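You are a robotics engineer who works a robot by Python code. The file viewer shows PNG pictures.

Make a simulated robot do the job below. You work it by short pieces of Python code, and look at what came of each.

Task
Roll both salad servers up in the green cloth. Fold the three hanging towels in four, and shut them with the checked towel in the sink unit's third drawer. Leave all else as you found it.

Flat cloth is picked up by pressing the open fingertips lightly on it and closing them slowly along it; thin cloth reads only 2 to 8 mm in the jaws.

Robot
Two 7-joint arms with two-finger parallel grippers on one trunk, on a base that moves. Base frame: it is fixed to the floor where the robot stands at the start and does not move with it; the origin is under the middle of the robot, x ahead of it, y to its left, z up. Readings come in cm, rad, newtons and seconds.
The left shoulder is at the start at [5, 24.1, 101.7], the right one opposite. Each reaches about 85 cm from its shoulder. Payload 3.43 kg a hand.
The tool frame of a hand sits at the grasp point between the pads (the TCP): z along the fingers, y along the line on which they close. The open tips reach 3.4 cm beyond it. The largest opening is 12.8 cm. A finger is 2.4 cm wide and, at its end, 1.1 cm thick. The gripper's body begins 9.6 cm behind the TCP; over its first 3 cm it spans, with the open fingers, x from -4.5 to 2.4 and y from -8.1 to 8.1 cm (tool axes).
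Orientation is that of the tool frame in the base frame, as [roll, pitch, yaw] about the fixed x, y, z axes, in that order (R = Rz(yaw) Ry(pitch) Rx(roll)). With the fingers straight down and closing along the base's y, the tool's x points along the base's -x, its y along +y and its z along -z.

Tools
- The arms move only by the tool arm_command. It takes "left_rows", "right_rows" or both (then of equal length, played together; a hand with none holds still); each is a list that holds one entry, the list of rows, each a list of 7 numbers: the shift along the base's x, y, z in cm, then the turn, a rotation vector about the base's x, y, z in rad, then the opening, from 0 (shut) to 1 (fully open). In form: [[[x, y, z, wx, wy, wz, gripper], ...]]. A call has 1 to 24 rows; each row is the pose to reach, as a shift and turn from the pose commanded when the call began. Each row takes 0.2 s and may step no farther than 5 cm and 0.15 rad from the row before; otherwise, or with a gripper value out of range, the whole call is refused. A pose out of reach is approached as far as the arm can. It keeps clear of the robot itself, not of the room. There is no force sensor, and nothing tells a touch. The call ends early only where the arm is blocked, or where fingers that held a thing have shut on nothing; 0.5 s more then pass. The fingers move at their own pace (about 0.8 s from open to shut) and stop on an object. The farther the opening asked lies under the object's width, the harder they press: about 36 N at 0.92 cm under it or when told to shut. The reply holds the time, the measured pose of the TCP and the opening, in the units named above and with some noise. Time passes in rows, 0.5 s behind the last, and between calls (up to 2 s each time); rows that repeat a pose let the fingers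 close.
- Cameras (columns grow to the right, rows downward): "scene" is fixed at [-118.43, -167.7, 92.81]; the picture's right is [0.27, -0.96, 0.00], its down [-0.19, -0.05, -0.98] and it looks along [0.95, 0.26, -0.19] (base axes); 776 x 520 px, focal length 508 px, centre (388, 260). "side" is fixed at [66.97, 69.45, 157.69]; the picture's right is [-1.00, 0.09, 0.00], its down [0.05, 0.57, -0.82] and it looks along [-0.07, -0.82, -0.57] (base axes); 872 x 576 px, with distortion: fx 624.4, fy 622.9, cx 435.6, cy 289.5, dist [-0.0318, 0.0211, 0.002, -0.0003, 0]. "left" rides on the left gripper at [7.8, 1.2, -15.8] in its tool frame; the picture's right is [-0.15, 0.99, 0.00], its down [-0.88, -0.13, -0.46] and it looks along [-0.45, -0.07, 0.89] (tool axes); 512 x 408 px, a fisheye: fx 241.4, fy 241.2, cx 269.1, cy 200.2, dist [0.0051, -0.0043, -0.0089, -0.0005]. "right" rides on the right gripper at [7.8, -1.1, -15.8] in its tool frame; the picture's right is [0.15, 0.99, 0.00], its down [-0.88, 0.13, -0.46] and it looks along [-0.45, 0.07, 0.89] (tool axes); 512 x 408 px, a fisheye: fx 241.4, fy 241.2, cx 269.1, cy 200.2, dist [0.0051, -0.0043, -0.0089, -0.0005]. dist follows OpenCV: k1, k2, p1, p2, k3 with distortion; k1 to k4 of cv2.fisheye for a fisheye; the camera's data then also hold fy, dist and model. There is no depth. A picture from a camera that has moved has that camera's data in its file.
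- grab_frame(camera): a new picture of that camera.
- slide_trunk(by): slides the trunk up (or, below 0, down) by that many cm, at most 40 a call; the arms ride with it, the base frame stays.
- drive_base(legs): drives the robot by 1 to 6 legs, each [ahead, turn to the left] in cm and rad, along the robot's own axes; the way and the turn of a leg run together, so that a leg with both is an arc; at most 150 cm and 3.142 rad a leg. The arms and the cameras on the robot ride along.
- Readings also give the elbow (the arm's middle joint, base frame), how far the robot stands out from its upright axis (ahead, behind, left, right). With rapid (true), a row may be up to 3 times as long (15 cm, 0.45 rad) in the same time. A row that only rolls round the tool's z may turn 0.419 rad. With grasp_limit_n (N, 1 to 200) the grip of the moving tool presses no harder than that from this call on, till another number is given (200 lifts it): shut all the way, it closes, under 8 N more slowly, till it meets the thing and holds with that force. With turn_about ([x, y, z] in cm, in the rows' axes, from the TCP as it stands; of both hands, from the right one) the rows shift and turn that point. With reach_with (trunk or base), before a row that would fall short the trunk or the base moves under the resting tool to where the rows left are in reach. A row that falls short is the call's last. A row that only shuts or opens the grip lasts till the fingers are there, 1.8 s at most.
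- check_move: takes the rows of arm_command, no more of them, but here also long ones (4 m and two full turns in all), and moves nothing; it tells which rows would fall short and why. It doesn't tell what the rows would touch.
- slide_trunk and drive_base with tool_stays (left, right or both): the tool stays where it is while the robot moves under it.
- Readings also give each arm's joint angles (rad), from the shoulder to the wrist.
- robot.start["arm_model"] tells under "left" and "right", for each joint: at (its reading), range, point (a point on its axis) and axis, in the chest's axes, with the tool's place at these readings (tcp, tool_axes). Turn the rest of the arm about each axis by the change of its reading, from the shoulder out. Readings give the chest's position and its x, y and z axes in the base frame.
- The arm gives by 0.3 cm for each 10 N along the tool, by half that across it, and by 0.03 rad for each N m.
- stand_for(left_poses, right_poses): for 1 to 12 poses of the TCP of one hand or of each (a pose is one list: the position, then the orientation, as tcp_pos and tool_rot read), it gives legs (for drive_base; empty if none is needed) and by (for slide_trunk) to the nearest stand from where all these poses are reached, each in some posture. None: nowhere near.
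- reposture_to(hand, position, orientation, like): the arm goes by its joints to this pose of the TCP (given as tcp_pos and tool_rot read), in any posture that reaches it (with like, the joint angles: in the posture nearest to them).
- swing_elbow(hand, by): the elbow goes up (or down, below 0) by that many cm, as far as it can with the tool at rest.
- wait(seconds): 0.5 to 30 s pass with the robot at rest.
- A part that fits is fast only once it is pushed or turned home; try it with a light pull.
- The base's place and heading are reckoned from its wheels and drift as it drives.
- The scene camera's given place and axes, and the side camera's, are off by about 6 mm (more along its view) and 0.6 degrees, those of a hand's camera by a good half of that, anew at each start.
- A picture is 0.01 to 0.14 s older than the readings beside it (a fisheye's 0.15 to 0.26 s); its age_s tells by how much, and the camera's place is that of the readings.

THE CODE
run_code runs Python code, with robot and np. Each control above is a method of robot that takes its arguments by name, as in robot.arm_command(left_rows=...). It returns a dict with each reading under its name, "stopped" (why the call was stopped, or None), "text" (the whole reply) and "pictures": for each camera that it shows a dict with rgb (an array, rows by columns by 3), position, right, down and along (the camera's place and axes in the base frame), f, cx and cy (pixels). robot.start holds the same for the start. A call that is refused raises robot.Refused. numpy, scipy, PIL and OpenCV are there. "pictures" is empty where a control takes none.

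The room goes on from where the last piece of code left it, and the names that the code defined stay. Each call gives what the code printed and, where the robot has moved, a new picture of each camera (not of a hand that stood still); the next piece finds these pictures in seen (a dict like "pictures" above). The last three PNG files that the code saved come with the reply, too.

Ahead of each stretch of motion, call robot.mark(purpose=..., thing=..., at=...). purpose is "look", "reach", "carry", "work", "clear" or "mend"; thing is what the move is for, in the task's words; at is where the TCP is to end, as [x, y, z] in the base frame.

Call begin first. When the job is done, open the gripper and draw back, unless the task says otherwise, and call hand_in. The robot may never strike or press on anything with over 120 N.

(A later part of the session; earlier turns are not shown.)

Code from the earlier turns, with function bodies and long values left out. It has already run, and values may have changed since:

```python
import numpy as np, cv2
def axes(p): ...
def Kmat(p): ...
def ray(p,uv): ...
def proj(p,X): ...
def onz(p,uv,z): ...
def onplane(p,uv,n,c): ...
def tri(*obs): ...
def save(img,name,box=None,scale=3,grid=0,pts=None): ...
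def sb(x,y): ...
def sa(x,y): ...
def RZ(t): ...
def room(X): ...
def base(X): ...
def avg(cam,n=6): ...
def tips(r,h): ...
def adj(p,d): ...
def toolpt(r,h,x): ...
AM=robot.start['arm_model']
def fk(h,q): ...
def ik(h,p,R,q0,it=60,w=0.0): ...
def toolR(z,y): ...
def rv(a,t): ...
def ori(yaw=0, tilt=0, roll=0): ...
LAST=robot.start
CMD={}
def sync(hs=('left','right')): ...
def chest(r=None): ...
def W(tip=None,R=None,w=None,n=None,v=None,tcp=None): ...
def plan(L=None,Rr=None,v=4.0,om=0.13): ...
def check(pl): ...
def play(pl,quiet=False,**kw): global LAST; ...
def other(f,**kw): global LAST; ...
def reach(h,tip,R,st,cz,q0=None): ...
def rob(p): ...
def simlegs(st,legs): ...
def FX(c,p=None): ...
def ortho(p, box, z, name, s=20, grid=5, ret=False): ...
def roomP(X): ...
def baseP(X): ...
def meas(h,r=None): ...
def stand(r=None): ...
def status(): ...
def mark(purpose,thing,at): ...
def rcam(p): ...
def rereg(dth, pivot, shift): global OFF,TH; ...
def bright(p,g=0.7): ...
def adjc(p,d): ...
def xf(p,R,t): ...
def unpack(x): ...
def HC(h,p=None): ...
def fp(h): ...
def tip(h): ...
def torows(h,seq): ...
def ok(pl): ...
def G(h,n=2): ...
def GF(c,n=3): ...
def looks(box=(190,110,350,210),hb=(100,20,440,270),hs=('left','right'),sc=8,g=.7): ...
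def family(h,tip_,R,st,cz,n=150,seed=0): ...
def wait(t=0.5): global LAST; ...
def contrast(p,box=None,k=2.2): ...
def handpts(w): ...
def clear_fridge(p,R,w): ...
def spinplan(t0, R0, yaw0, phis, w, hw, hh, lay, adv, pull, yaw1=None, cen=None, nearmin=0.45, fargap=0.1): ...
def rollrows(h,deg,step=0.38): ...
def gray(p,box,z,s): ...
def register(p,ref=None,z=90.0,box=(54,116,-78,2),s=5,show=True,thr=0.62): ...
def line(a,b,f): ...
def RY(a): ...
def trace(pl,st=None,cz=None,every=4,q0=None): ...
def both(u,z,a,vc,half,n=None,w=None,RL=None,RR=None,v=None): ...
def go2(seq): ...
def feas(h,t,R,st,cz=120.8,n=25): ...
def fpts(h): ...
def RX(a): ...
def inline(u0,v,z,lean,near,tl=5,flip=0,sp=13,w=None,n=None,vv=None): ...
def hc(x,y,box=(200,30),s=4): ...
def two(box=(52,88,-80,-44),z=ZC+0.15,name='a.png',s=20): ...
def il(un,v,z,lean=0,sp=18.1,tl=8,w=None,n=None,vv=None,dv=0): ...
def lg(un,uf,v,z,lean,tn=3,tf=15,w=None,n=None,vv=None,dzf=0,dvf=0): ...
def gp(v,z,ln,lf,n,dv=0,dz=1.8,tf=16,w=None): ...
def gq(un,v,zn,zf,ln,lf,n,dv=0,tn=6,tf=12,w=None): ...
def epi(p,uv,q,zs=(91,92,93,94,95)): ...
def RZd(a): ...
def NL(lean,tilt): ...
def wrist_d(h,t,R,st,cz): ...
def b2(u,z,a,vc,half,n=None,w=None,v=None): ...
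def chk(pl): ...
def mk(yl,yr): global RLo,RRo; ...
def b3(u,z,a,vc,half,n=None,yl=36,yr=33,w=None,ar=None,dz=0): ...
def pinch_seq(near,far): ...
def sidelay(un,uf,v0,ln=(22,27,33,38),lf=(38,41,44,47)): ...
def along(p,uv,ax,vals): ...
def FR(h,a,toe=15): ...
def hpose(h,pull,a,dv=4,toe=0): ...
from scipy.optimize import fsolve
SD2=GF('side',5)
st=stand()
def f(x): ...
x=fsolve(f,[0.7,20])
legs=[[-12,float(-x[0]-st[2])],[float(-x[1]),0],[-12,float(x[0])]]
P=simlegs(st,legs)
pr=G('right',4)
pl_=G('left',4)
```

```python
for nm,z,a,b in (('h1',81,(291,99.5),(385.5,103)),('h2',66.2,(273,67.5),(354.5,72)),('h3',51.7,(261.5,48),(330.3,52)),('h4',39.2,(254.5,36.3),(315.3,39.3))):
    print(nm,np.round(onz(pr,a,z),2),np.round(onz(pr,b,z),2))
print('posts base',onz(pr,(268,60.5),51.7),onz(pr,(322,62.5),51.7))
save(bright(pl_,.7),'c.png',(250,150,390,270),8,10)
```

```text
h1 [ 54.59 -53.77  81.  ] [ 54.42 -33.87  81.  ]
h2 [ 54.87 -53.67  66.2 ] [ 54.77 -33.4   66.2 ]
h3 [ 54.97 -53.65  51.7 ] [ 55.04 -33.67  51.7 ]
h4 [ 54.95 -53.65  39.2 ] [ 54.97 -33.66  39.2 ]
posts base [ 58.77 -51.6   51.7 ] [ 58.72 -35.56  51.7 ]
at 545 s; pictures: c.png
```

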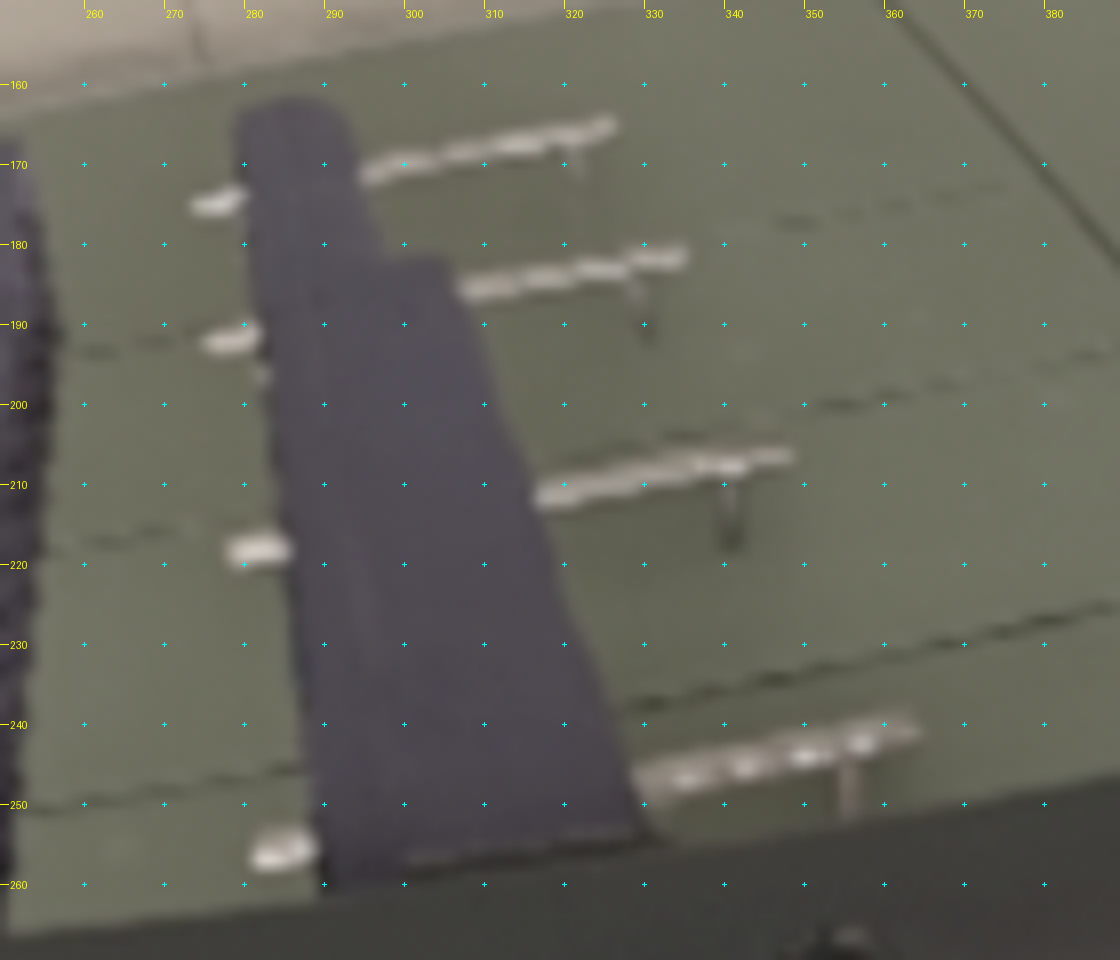

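```python
for nm,a,b,c_,d in (('h1',(291,99.5),(385.5,103),(281,256.5),(364.5,240.3)),('h2',(273,67.5),(354.5,72),(278,218.5),(349,206.3)),('h3',(261.5,48),(330.3,52),(275,192.3),(335.3,181.5)),('h4',(254.5,36.3),(315.3,39.3),(273.5,175.2),(326.7,165.2))):
    print(nm,tri((pr,a),(pl_,c_)),tri((pr,b),(pl_,d)))
print(onz(pl_,(275,192.3),51.7),onz(pl_,(335.3,181.5),51.7))
```

```text
h1 (array([ 54.54, -53.81,  80.98]), [0.06, 0.06]) (array([ 54.6 , -33.59,  80.72]), [0.02, 0.02])
h2 (array([ 54.79, -53.75,  66.09]), [0.15, 0.15]) (array([ 54.83, -33.32,  66.17]), [0.06, 0.06])
h3 (array([ 54.63, -53.92,  52.16]), [0.25, 0.25]) (array([ 55.14, -33.47,  51.19]), [0.08, 0.08])
h4 (array([ 54.56, -53.96,  39.94]), [0.25, 0.25]) (array([ 55.06, -33.48,  38.53]), [0.13, 0.13])
[ 54.69 -54.12  51.7 ] [ 54.77 -33.64  51.7 ]
at 545 s; pictures: none, as the robot has not moved
```

```python
rereg(0.0,np.array([54.,-43.]),np.array([-0.55,0.0]))
mark('reach','third drawer',(54.2,-40,51.7))
other(robot.slide_trunk,by=-18); 
t,R=hpose('left',0,30,dv=3.5)
pl=plan([W(t-5*R[:,2],R,w=3.8),W(n=1)],[W((42,-60,92),FR('right',40),w=5),W(n=1)])
print(chk(pl)); trace(pl,every=3)
```

```text
left tip [ 22.07 -50.7   84.13] err [0. 0. 0.] rot err [0.0, 0.0, 0.0] w 2.04 q [ 1.9   0.14 -1.58  1.96  1.78 -1.51  1.75] elbow [ 24. -21. 113.]
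right tip [ 49.41 -62.26  84.03] err [0. 0. 0.] rot err [0.0, 0.0, 0.0] w 1.75 q [ 1.42  0.72 -1.22  1.71  1.23 -1.38  1.08] elbow [ 19. -91. 100.]
t 548.4 stand [-10.196, -47.569, -0.002] chest z 102.93 out [61.0, 28.0, 32.0, 50.0] stopped None
16 rows: every row is in reach
left
  2 [ 27.9 -48.6  78. ] [ 1.84  0.09 -1.77  1.92  1.53 -1.49  1.49] e 0.0 elb [ 25. -23. 111.] m 0.49
  5 [ 33.8 -46.5  71.8] [ 1.78  0.03 -2.    1.87  1.25 -1.42  1.3 ] e 0.0 elb [ 25. -25. 109.] m 0.43
  8 [ 39.7 -44.3  65.6] [ 1.7  -0.04 -2.25  1.78  0.93 -1.31  1.17] e 0.0 elb [ 26. -26. 106.] m 0.31
  11 [ 45.6 -42.2  59.5] [ 1.56 -0.1  -2.51  1.59  0.6  -1.18  1.11] e 0.0 elb [ 26. -28. 101.] m 0.05
  14 [ 51.4 -40.1  53.3] [ 1.27  0.   -2.55  1.25  0.14 -1.07  0.92] e 0.0 elb [ 24. -25.  92.] m 0.02
  15 [ 51.4 -40.1  53.3] [ 1.27  0.   -2.55  1.25  0.14 -1.07  0.92] e 0.0 elb [ 24. -25.  92.] m 0.02
right
  2 [ 47.9 -61.8  85.6] [ 1.47  0.74 -1.27  1.85  1.16 -1.4   0.86] e 0.0 elb [ 19. -91. 101.] m 0.61
  5 [ 46.4 -61.4  87.2] [ 1.52  0.77 -1.32  1.98  1.09 -1.4   0.63] e 0.0 elb [ 18. -92. 102.] m 0.53
  8 [ 45.  -60.9  88.8] [ 1.57  0.82 -1.36  2.11  1.02 -1.38  0.37] e 0.0 elb [ 17. -93. 103.] m 0.4
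  11 [ 43.5 -60.5  90.4] [ 1.61  0.88 -1.4   2.22  0.97 -1.33  0.09] e 0.0 elb [ 16. -94. 104.] m 0.29
  14 [ 42. -60.  92.] [ 1.65  0.95 -1.43  2.31  0.95 -1.24 -0.23] e 0.0 elb [ 14. -96. 105.] m 0.2
  15 [ 42. -60.  92.] [ 1.65  0.95 -1.43  2.31  0.95 -1.24 -0.23] e 0.0 elb [ 14. -96. 105.] m 0.2
at 548 s; pictures: scene, right, left, side
```

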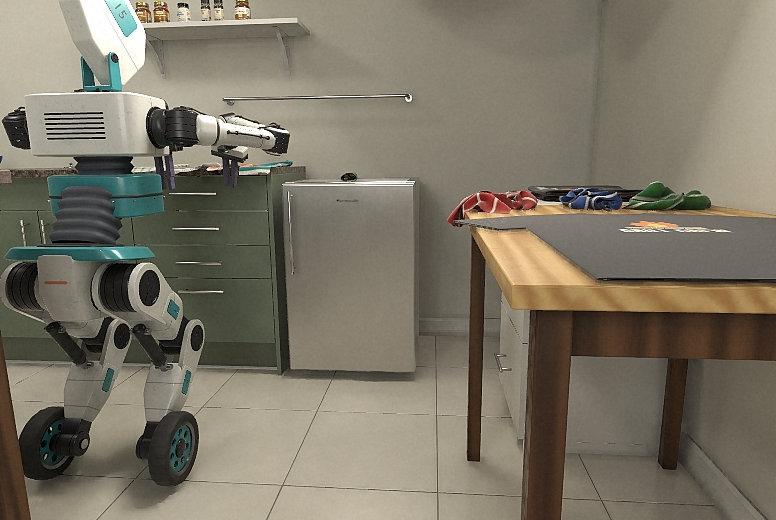

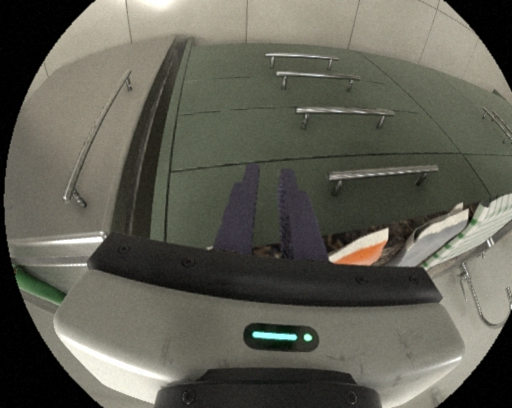

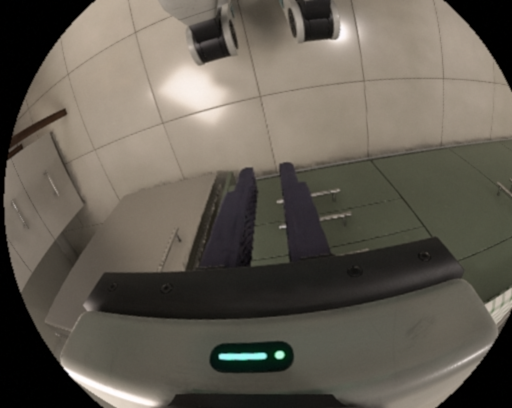

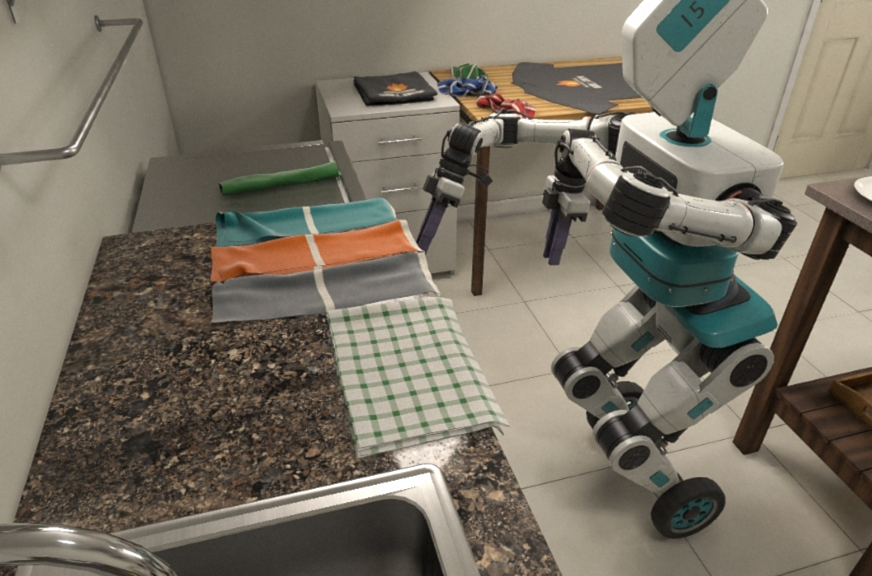

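```python
t,R=hpose('left',0,30,dv=3.5)
seq=[W(t-5*R[:,2],R,w=3.8,v=5),W(t,R)]+[W(*hpose('left',p,a,dv=3.5),v=8) for p,a in ((8,32),(18,48),(28,65),(37,80))]
p2=plan(seq,None); print(len(p2['left']),chk(p2))
pl=plan([W(t-5*R[:,2],R,w=3.8),W(n=1)],[W((42,-60,91),FR('right',35),w=5),W(n=1)])
mark('reach','third drawer handle',t)
play(pl)
```

```text
27 27 rows: every row is in reach
left tip [ 51.38 -40.05  53.22] err [-0.05  0.06 -0.08] rot err [0.003, 0.002, -0.004] w 3.84 q [ 1.13  0.16 -2.23  1.25 -0.04 -1.08  0.66] elbow [ 22. -20.  88.]
right tip [ 42.   -59.92  91.  ] err [-0.    0.09  0.01] rot err [-0.004, 0.002, -0.0] w 4.97 q [ 1.64  0.97 -1.51  2.37  0.77 -1.21 -0.15] elbow [ 14. -96. 104.]
t 551.9 stand [-10.196, -47.569, -0.002] chest z 102.81 out [63.0, 28.0, 35.0, 54.0] stopped None
at 552 s; pictures: scene, right, left, side
```

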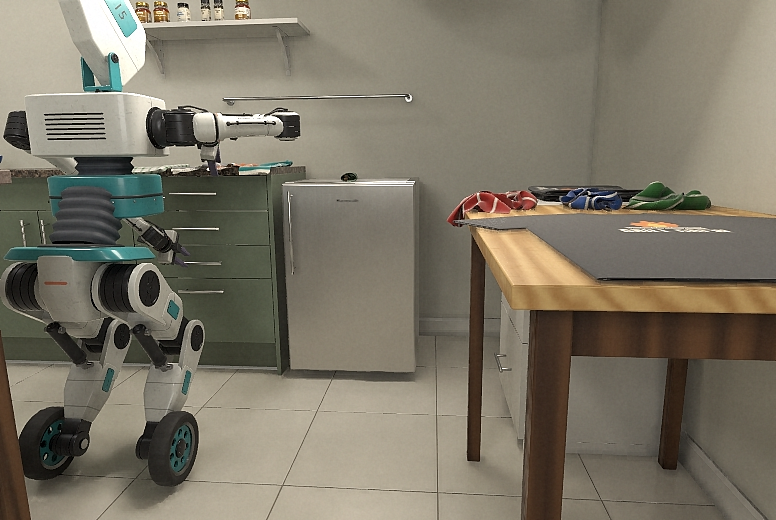

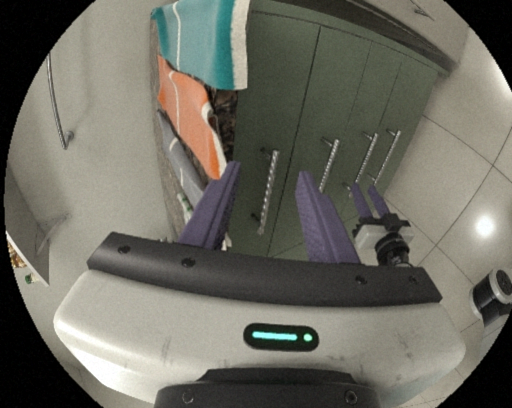

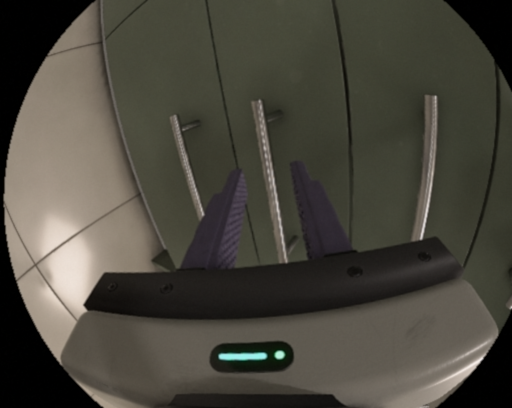

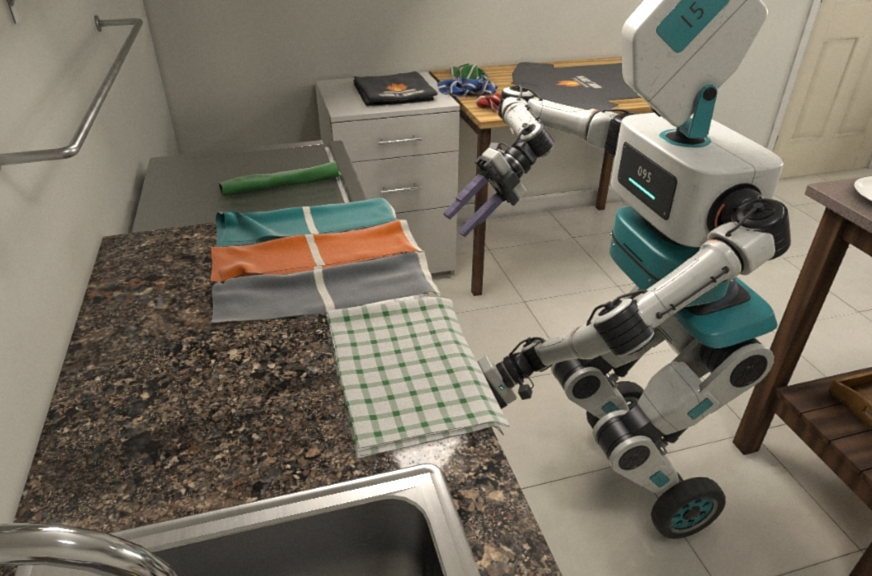

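```python
p3=G('left',3); p4=G('right',3)
pts=np.array([[54.2,v,51.7] for v in (-53.6,-51.6,-48,-44,-40,-36)]+[[58.2,-51.6,51.7],[58.2,-35.6,51.7]])
print(proj(p3,pts))
save(bright(p3,.7),'a.png',(200,80,340,280),5,10,pts=proj(p3,pts))
print(tri((p3,(257,100.5)),(pr,(261.5,48))) , tri((p3,(257,100.5)),(pl_,(275,192.3))))
print(tri((p3,(257,100.5)),(p4,(375,133))))
```

```text
[[285.66 268.36]
 [283.83 256.52]
 [280.07 232.38]
 [275.11 200.94]
 [269.29 164.57]
 [262.69 124.05]
 [297.61 237.45]
 [281.9  112.44]]
(array([ 60.56, -42.96,  43.53]), [9.2, 9.2]) (array([ 54.73, -43.96,  51.54]), [10.16, 10.16])
(array([ 66.4 , -40.76,  37.86]), [7.62, 7.62])
at 552 s; pictures: a.png
```

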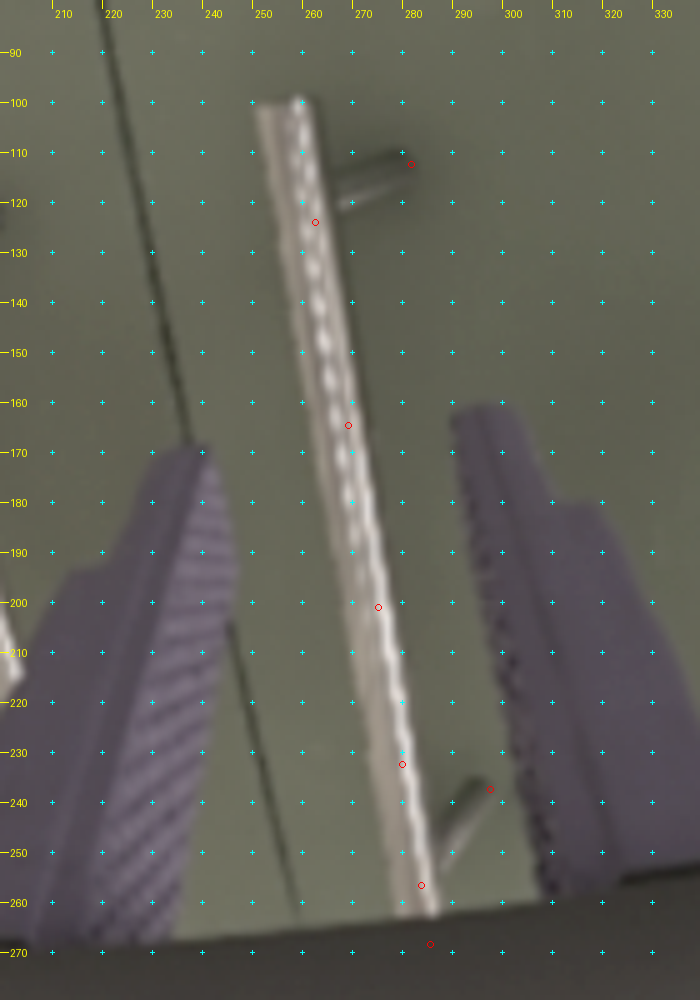

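```python
t,R=hpose('left',0,30,dv=3.5); dz=np.array([0,0,-0.1])
play(plan([W(t+dz,R,v=2.5),W(n=1),W(w=0,n=1),W(n=1)],None),grasp_limit_n=200)
print(LAST['left_grip_width'])
if 0.7<LAST['left_grip_width']<1.6:
    seq=[]
    for p,a,v in ((3,30,1.5),(9,32,3),(18,46,3.5),(28,62,3)):
        t,R=hpose('left',p,a,dv=3.5); seq.append(W(t+dz,R,v=v))
    pl=plan(seq+[W(n=1)],None); print(chk(pl))
    mark('work','pull third drawer open',t)
    play(pl)
```

```text
left tip [ 55.67 -40.1   50.67] err [-0.08  0.01 -0.02] rot err [0.0, 0.004, -0.004] w 1.15 q [ 1.03  0.08 -2.15  0.93 -0.08 -0.87  0.63] elbow [ 21. -23.  86.]
right tip [ 42.01 -59.94  90.97] err [ 0.01  0.07 -0.02] rot err [-0.002, 0.002, -0.002] w 4.97 q [ 1.64  0.97 -1.52  2.37  0.77 -1.21 -0.14] elbow [ 14. -96. 104.]
t 553.7 stand [-10.196, -47.569, -0.002] chest z 102.85 out [67.0, 28.0, 32.0, 54.0] stopped None
1.15
13 rows: every row is in reach
left tip [ 27.14 -40.16  50.39] err [ 0.02 -0.05  0.34] rot err [-0.003, -0.025, 0.001] w 1.18 q [ 1.09  0.35 -2.14  1.91  0.31 -1.32  0.49] elbow [ 21. -14.  88.]
right tip [ 41.97 -59.93  90.98] err [-0.03  0.08 -0.01] rot err [-0.002, 0.002, -0.002] w 4.97 q [ 1.64  0.97 -1.52  2.37  0.76 -1.21 -0.14] elbow [ 14. -96. 104.]
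t 556.5 stand [-10.196, -47.569, -0.002] chest z 102.95 out [54.0, 28.0, 40.0, 54.0] stopped None
at 557 s; pictures: scene, left, side
```

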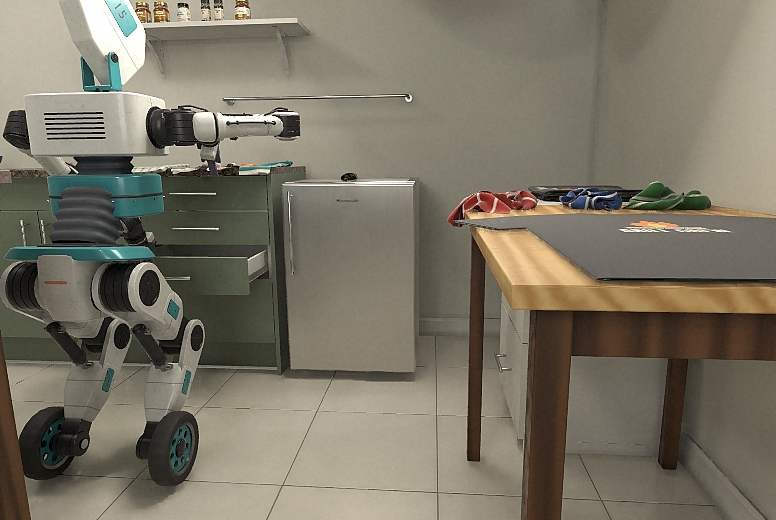

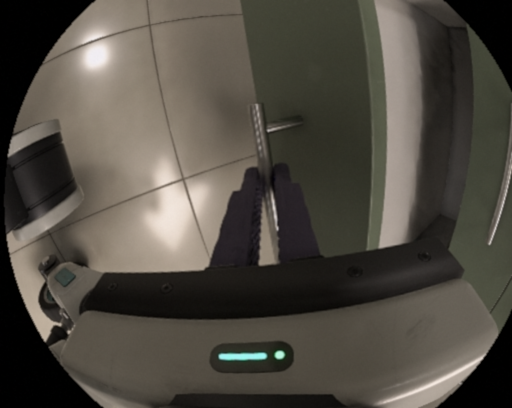

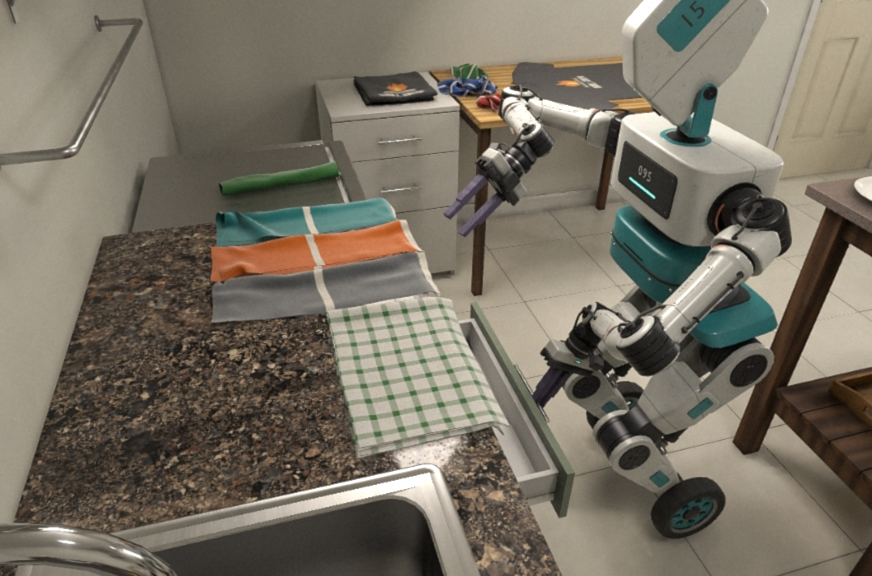

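```python
p4=G('right',4); p3=G('left',4); s3=GF('side',4); c3=GF('scene',4)
save(bright(p4,.6),'a.png',(280,40,512,330),4,20)
save(bright(s3,.7),'b.png',(440,280,720,540),4,20)
save(bright(c3,.7),'c.png',(130,220,300,360),6,10)
```

```text
at 557 s; pictures: a.png, b.png, c.png
```

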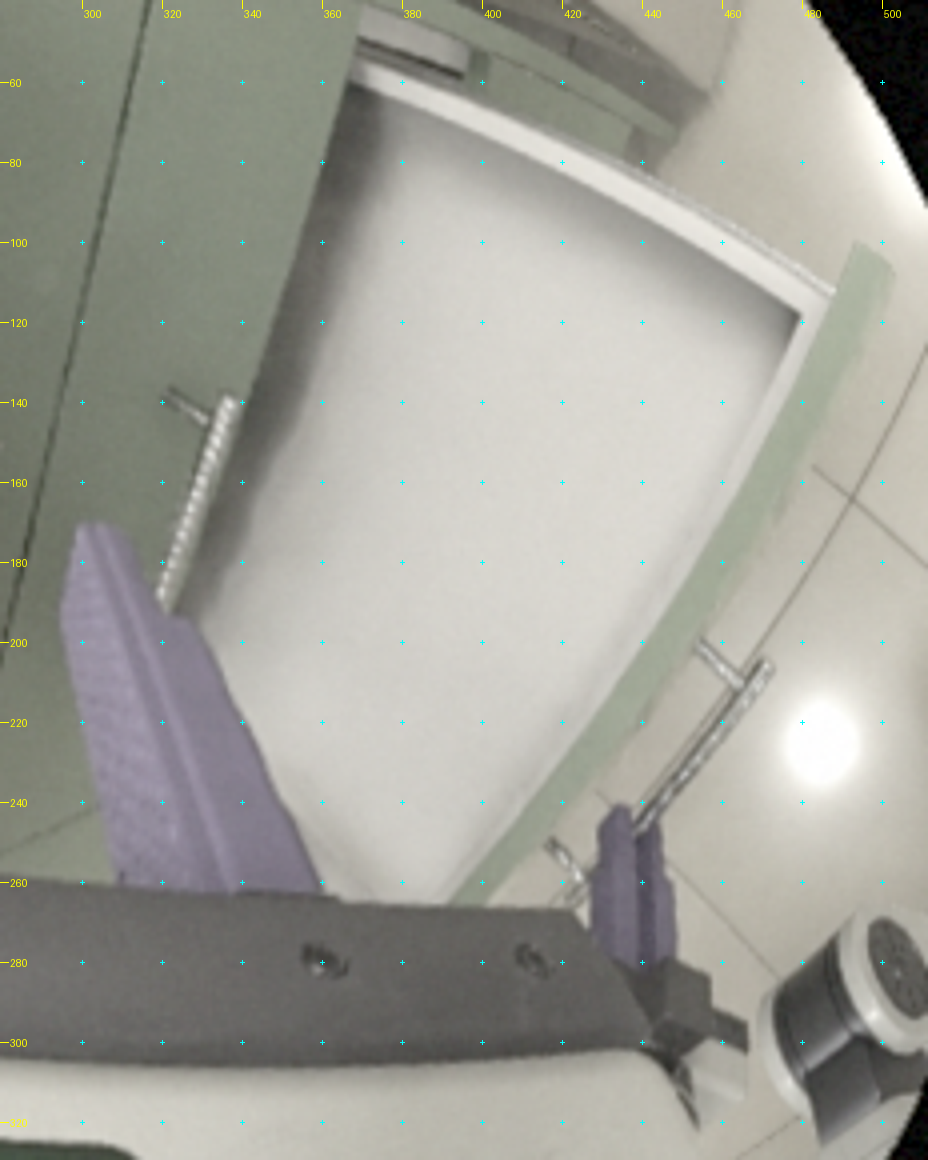

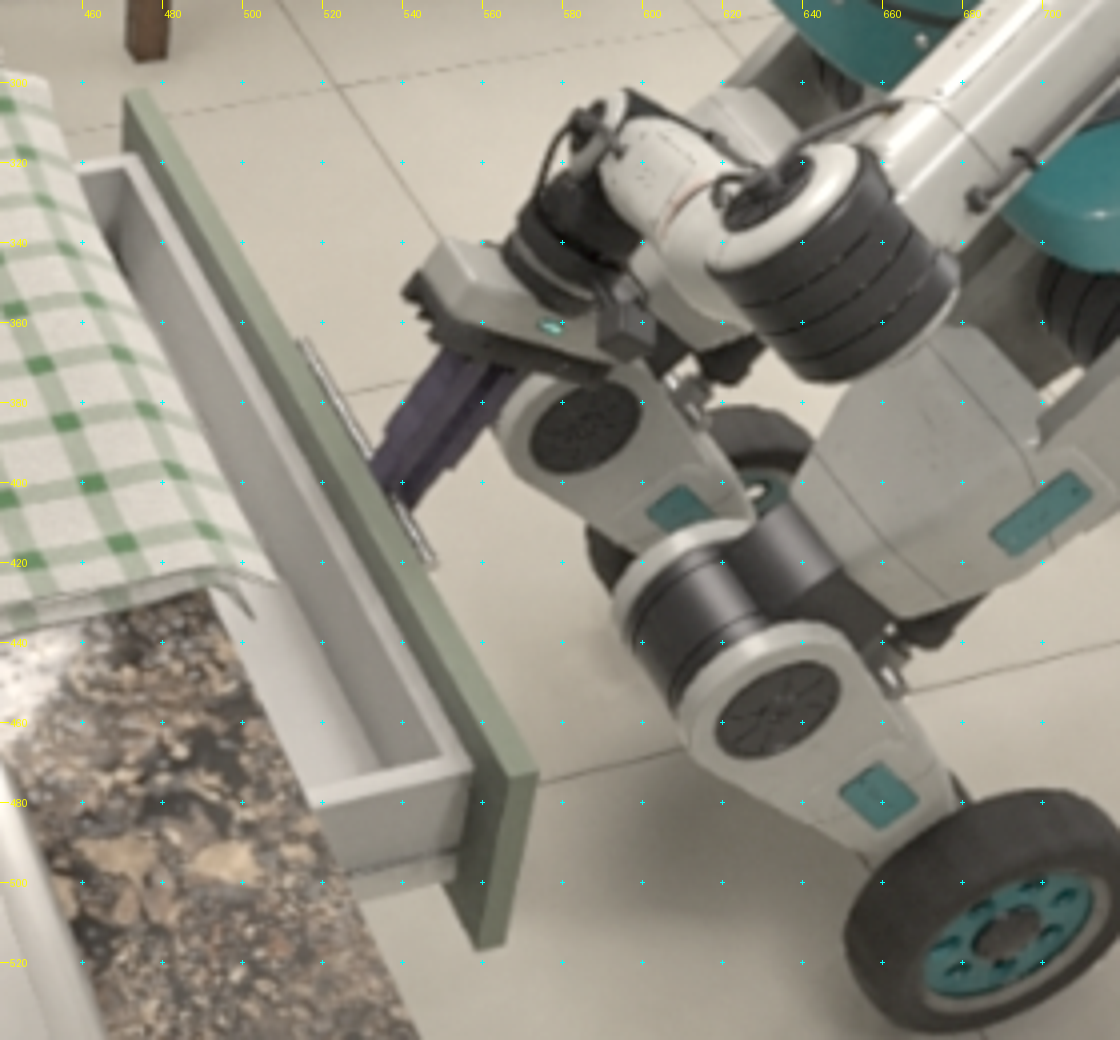

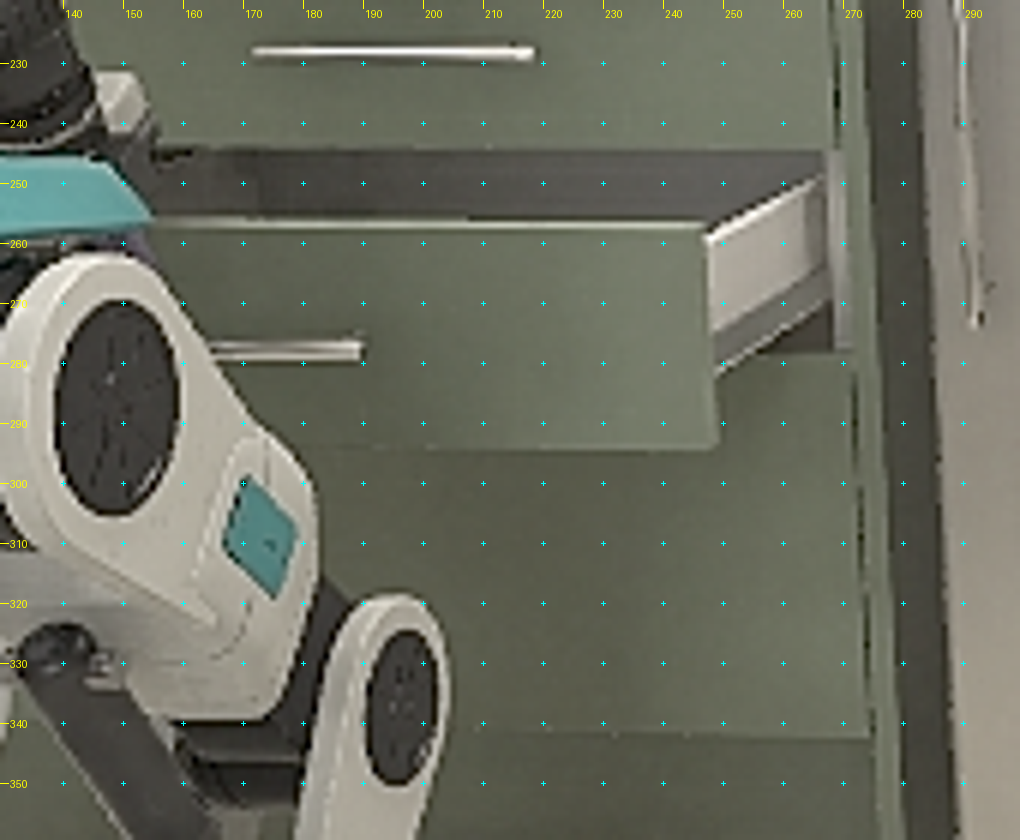

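```python
A=tri((p4,(479.5,118.5)),(s3,(472,322))); print('inner top RF',A)
zt=A[0][2]; uf=A[0][0]
print('inner top LF',onz(s3,(549.5,468),zt),'outer',onz(s3,(557.5,471),zt))
print('front top corners',onz(s3,(574,472.5),58.7),onz(s3,(567,473.5),58.7),onz(s3,(476.5,301.5),58.7),onz(s3,(470.5,302.5),58.7))
for uv in ((535,469),(522,441),(510,418)): print('floor line',onplane(s3,uv,np.array([1.,0,0]),uf))
print('side wall bottom',onplane(s3,(552,499),np.array([0,1.,0]),-15.8),onplane(s3,(552,493),np.array([0,1.,0]),-16.5))
print('knee L',onplane(s3,(634,460),np.array([0,1.,0]),-47.6+18),onplane(s3,(609,458),np.array([0,1.,0]),-47.6+17),onplane(s3,(642,398),np.array([0,1.,0]),-47.6+13))
print('right wall',onz(p4,(370,62),zt),onz(p4,(420,83),zt))
save(bright(s3,.8),'b.png',(495,410,575,520),10,10)
```

```text
inner top RF (array([ 33.63, -69.07,  55.25]), [0.38, 0.38])
inner top LF [ 33.46 -18.2   55.25] outer [ 32.2  -17.06  55.25]
front top corners [ 30.8  -13.38  58.7 ] [ 32.23 -13.53  58.7 ] [ 30.77 -73.01  58.7 ] [ 32.49 -73.    58.7 ]
floor line [ 33.63 -23.7   48.49]
floor line [ 33.63 -31.34  49.17]
floor line [ 33.63 -38.8   49.06]
side wall bottom [ 33.12 -15.8   48.09] [ 32.93 -16.5   49.12]
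knee L [  2.98 -29.6   34.75] [  9.72 -30.6   36.53] [  1.3  -34.6   51.03]
right wall [ 59.54 -68.93  55.25] [ 47.17 -69.2   55.25]
at 557 s; pictures: b.png
```

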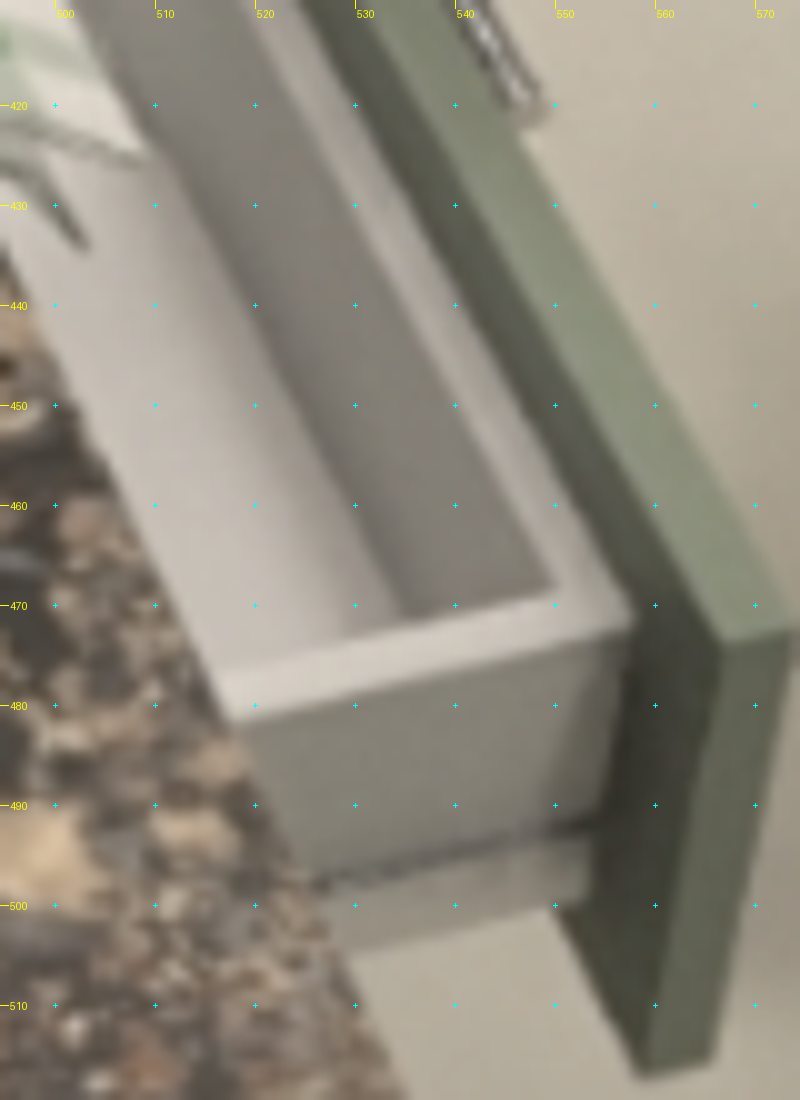

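```python
save(bright(p3,.5),'a.png',(350,0,512,260),4,10)
for uv in ((534.5,471),(511,426)): print('floor line',onplane(s3,uv,np.array([1.,0,0]),33.55))
print(p3['position'])
```

```text
floor line [ 33.55 -23.93  47.52]
floor line [ 33.55 -37.98  47.17]
[ 18.85 -32.65  67.41]
at 557 s; pictures: a.png
```

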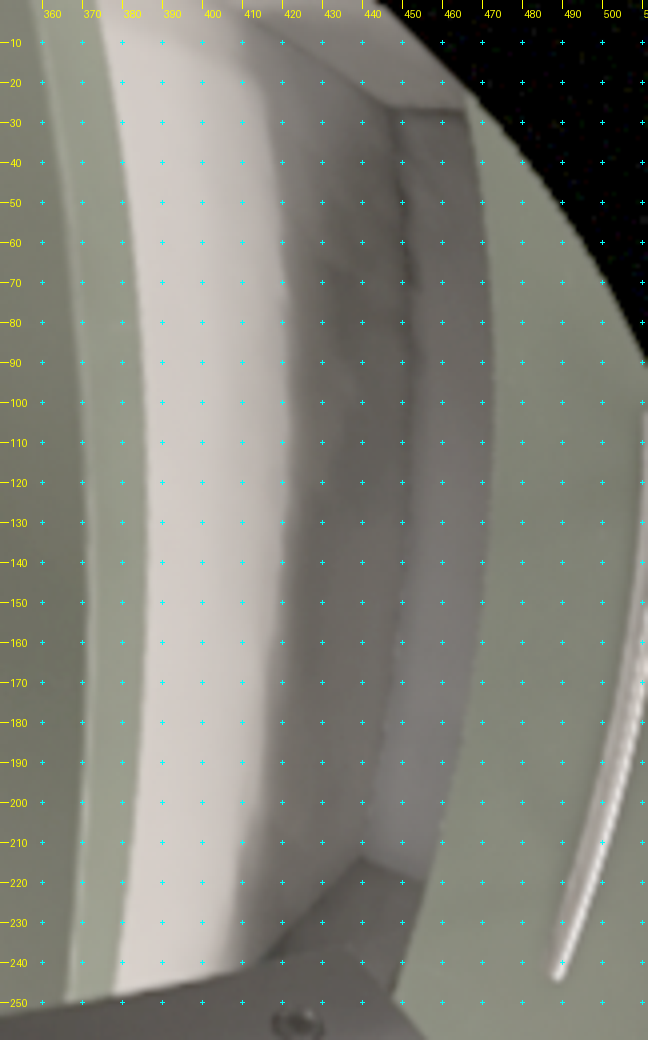

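```python
print(onplane(p3,(446.5,26),np.array([0,1.,0]),-18.2),onplane(p3,(440,214),np.array([0,1.,0]),-69.1))
for z in (47,47.5,48): print(z,onz(p3,(446.5,26),z),onz(p3,(440,214),z))
```

```text
[ 81.15 -18.2   46.48] [ 81.35 -69.1   46.54]
47 [ 79.6  -18.56  47.  ] [ 79.98 -68.3   47.  ]
47.5 [ 78.11 -18.9   47.5 ] [ 78.48 -67.43  47.5 ]
48 [ 76.63 -19.25  48.  ] [ 76.98 -66.55  48.  ]
at 557 s; pictures: none, as the robot has not moved
```

```python
dz=np.array([0,0,0.1])
t,R=hpose('left',33.5,69,dv=3.5); mark('work','pull third drawer open',hpose('left',35.3,71,dv=3.5)[0])
pl=plan([W(t+dz,R,v=1.2)],None); print(chk(pl)); play(pl)
def mtip(h):
    from scipy.spatial.transform import Rotation as Ro
    return room(np.array(LAST[h+'_tcp_pos'])+3.4*Ro.from_euler('xyz',LAST[h+'_tool_rot']).as_matrix()[:,2])
try:
    e=mtip('left')-tip('left'); print(e)
except Exception as ex:
    print(ex); e=np.array([9,0,0])
if abs(e[0])<0.35:
    t,R=hpose('left',35.3,71,dv=3.5); play(plan([W(t+dz,R,v=0.9)],None))
```

```text
5 rows: every row is in reach
left tip [ 21.39 -40.16  50.37] err [-0.   -0.05  0.23] rot err [-0.003, -0.017, 0.001] w 1.18 q [ 1.08  0.36 -2.14  2.01  0.41 -1.36  0.5 ] elbow [ 20. -14.  88.]
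right tip [ 42.   -59.95  91.  ] err [0.01 0.06 0.01] rot err [-0.002, 0.002, -0.002] w 4.97 q [ 1.64  0.97 -1.51  2.37  0.77 -1.21 -0.14] elbow [ 14. -96. 104.]
t 558.0 stand [-10.196, -47.569, -0.002] chest z 102.8 out [55.0, 28.0, 40.0, 54.0] stopped None
[-4.97  0.15  0.25]
at 558 s; pictures: scene, left, side
```

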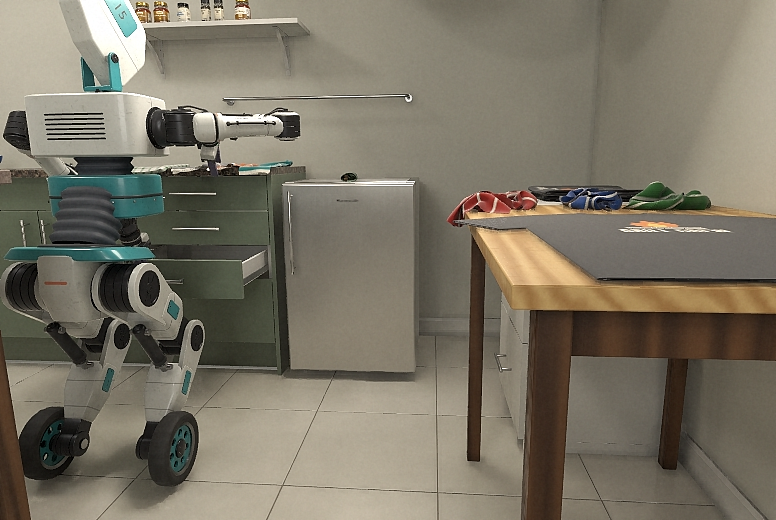

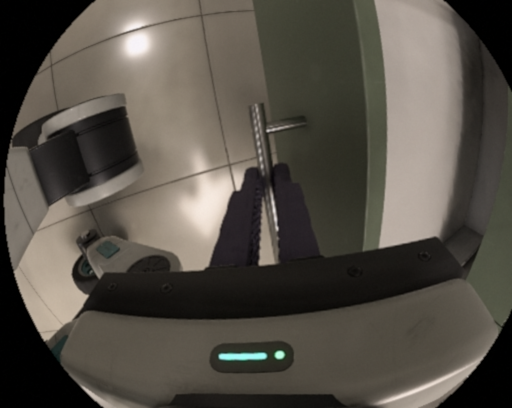

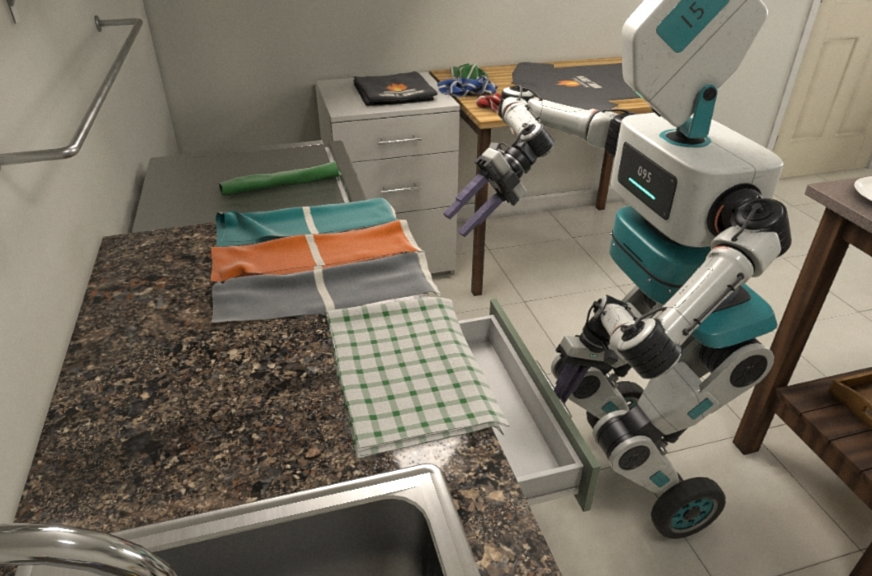

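```python
t,R=hpose('left',35.3,71,dv=3.5); t=t+dz
p1=plan([W(t,R,v=0.9)],None)
C0={h:CMD[h] for h in CMD}
play(p1)
seqL=[W(w=2.8,n=2),W(t+np.array([-0.6,0.5,3.5]),R,v=2),W((19.5,-34,61),FR('left',70,3),v=3.5),W((33,-16,80),FR('left',38,8),w=6),W((47.5,-4.5,91),FR('left',0,8),w=8),W(n=1)]
seqR=[W(n=2),W(n=2),W(n=2),W((43,-46,91),FR('right',18,15),w=7),W((47.5,-33,91),FR('right',0,15),w=8),W(n=1)]
pl=plan(seqL,seqR); print(len(pl['left']),len(pl['right'])); s=chk(pl); print(s)
if 'every row' in s:
    mark('reach','checked towel',(50.4,-4,91))
    play(pl,grasp_limit_n=30)
```

```text
left tip [ 19.52 -40.18  50.36] err [-0.01 -0.06  0.25] rot err [-0.004, -0.014, -0.001] w 1.18 q [ 1.06  0.36 -2.14  2.04  0.43 -1.37  0.5 ] elbow [ 20. -14.  87.]
right tip [ 42.   -59.92  90.98] err [-0.    0.09 -0.01] rot err [-0.002, 0.002, -0.002] w 4.97 q [ 1.64  0.97 -1.51  2.37  0.77 -1.21 -0.14] elbow [ 14. -96. 104.]
t 559.1 stand [-10.194, -47.559, -0.002] chest z 102.81 out [55.0, 28.0, 40.0, 54.0] stopped None
22 22
22 rows: left hand would fall short: row 8, 9, 10, 11, 12, 13, 14, 15, 16, 17, 18, 19, 20, 21, 22 (row 8: joint 4 at its end (1 is at the shoulder); short by 0.5 cm and 0.017 rad; another posture of the arm reaches the last pose;
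at 559 s; pictures: scene, left, side
```

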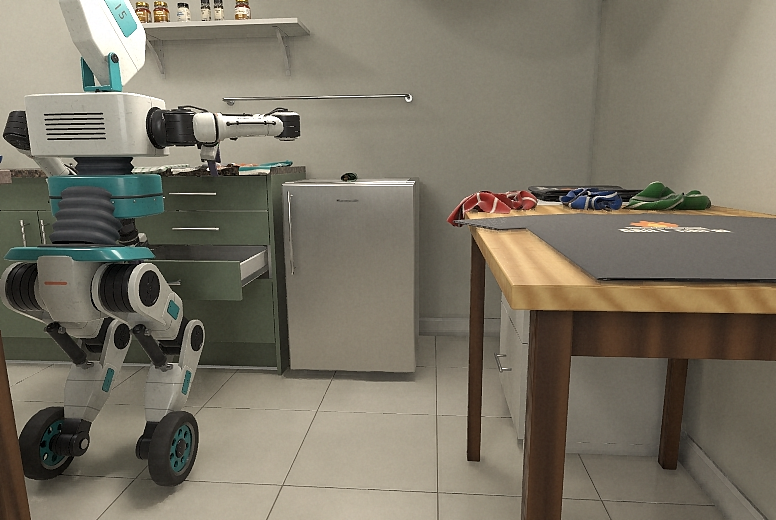

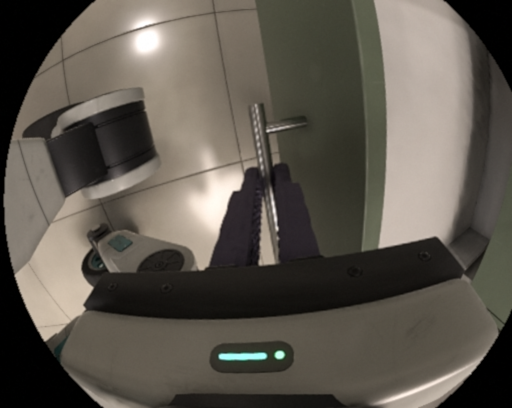

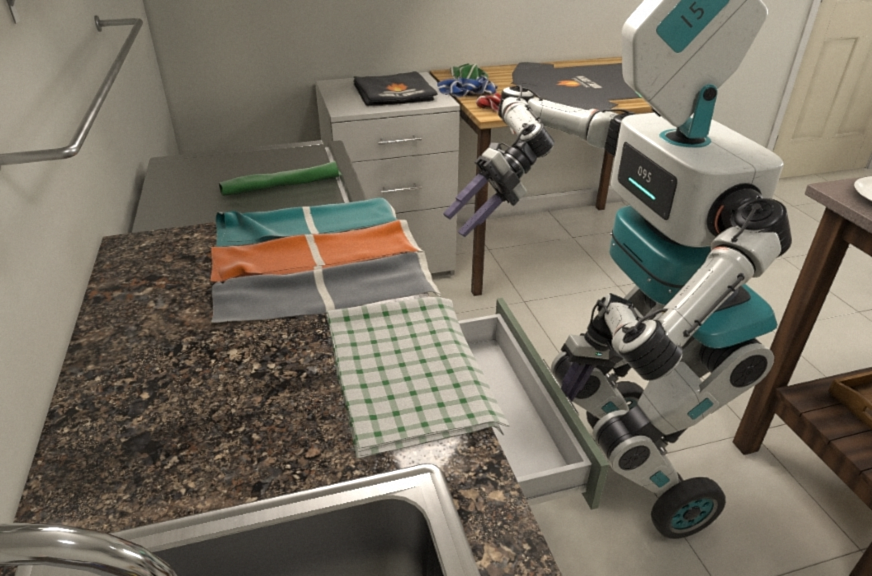

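```python
seqL=[W(w=2.8,n=2),W(t+np.array([-0.5,0,3.5]),R,v=2),W((20.5,-40,60.5),FR('left',71,2),v=3.5),W((33,-30,66),FR('left',56,8),w=5),W((44,-15,78),FR('left',30,8),w=7),W((47.5,-4.5,91),FR('left',0,8),w=8),W(n=1)]
seqR=[W(n=2),W(n=2),W(n=2),W((44,-52,91),FR('right',25,15),w=6),W((46,-42,91),FR('right',12,15),w=7),W((47.5,-33,91),FR('right',0,15),w=8),W(n=1)]
pl=plan(seqL,seqR); print(len(pl['left']),len(pl['right'])); s=chk(pl); print(s)
if 'every row' in s:
    mark('reach','checked towel',(50.4,-4,91))
    play(pl,grasp_limit_n=30)
```

```text
24 24
24 rows: every row is in reach
left tip [47.49 -4.51 90.89] err [-0.01 -0.01 -0.12] rot err [-0.002, -0.001, -0.001] w 8.06 q [ 1.63  1.66 -2.03  1.99 -1.17 -0.43  1.03] elbow [ -6.   8. 102.]
right tip [ 47.55 -33.04  90.96] err [ 0.05 -0.04 -0.03] rot err [-0.001, 0.003, -0.002] w 7.97 q [ 1.41 -0.02 -1.8   1.71 -0.2  -1.51  0.2 ] elbow [ 25. -69.  98.]
t 565.3 stand [-10.196, -47.569, -0.002] chest z 102.84 out [58.0, 28.0, 61.0, 29.0] stopped None
at 565 s; pictures: scene, right, left, side
```

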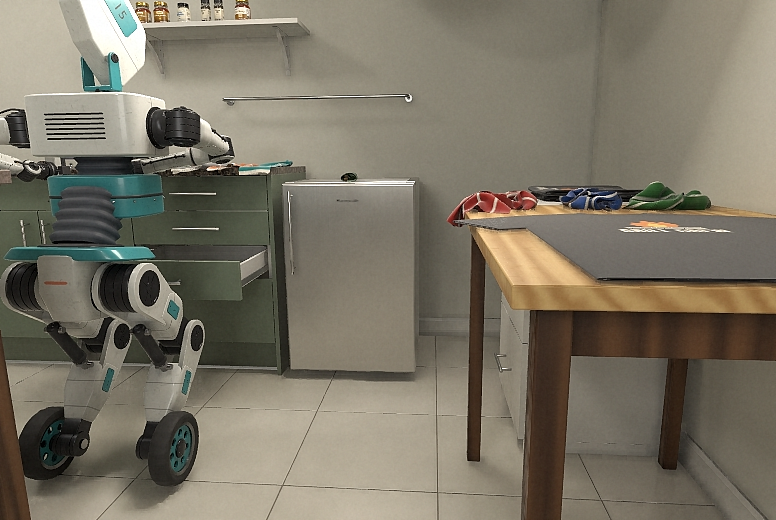

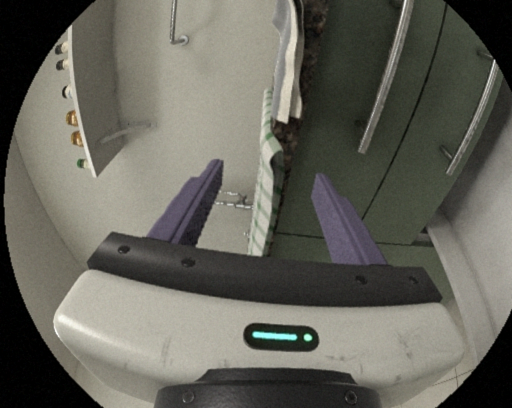

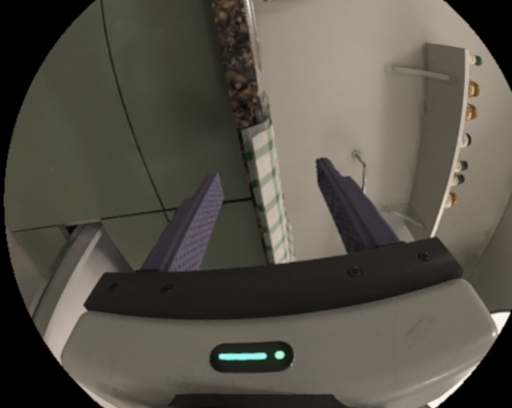

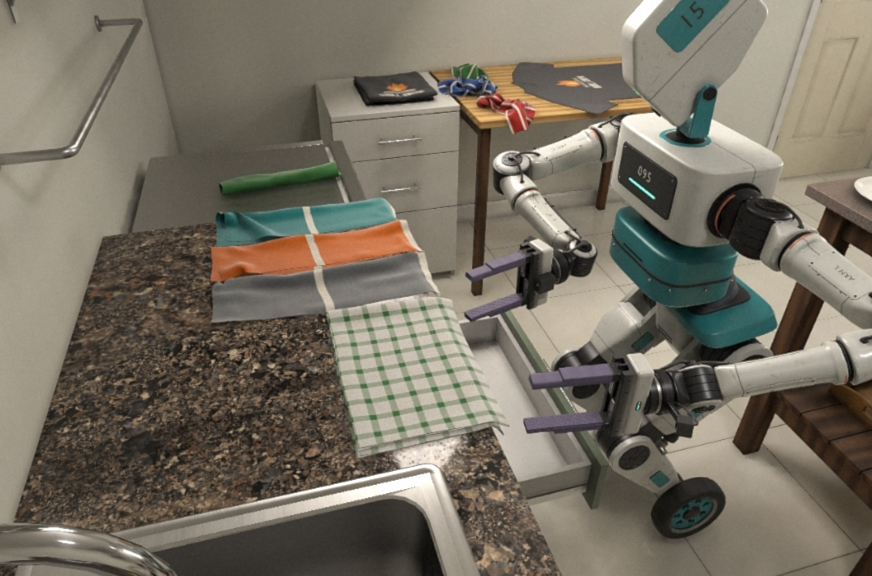

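```python
pL=G('left',4); pR=G('right',4); s4=GF('side',4)
save(bright(pL,.6),'a.png',(215,70,315,270),6,10)
save(bright(pR,.6),'b.png',(230,60,330,260),6,10)
save(bright(s4,.8),'c.png',(400,270,560,450),6,10)
```

```text
at 565 s; pictures: a.png, b.png, c.png
```

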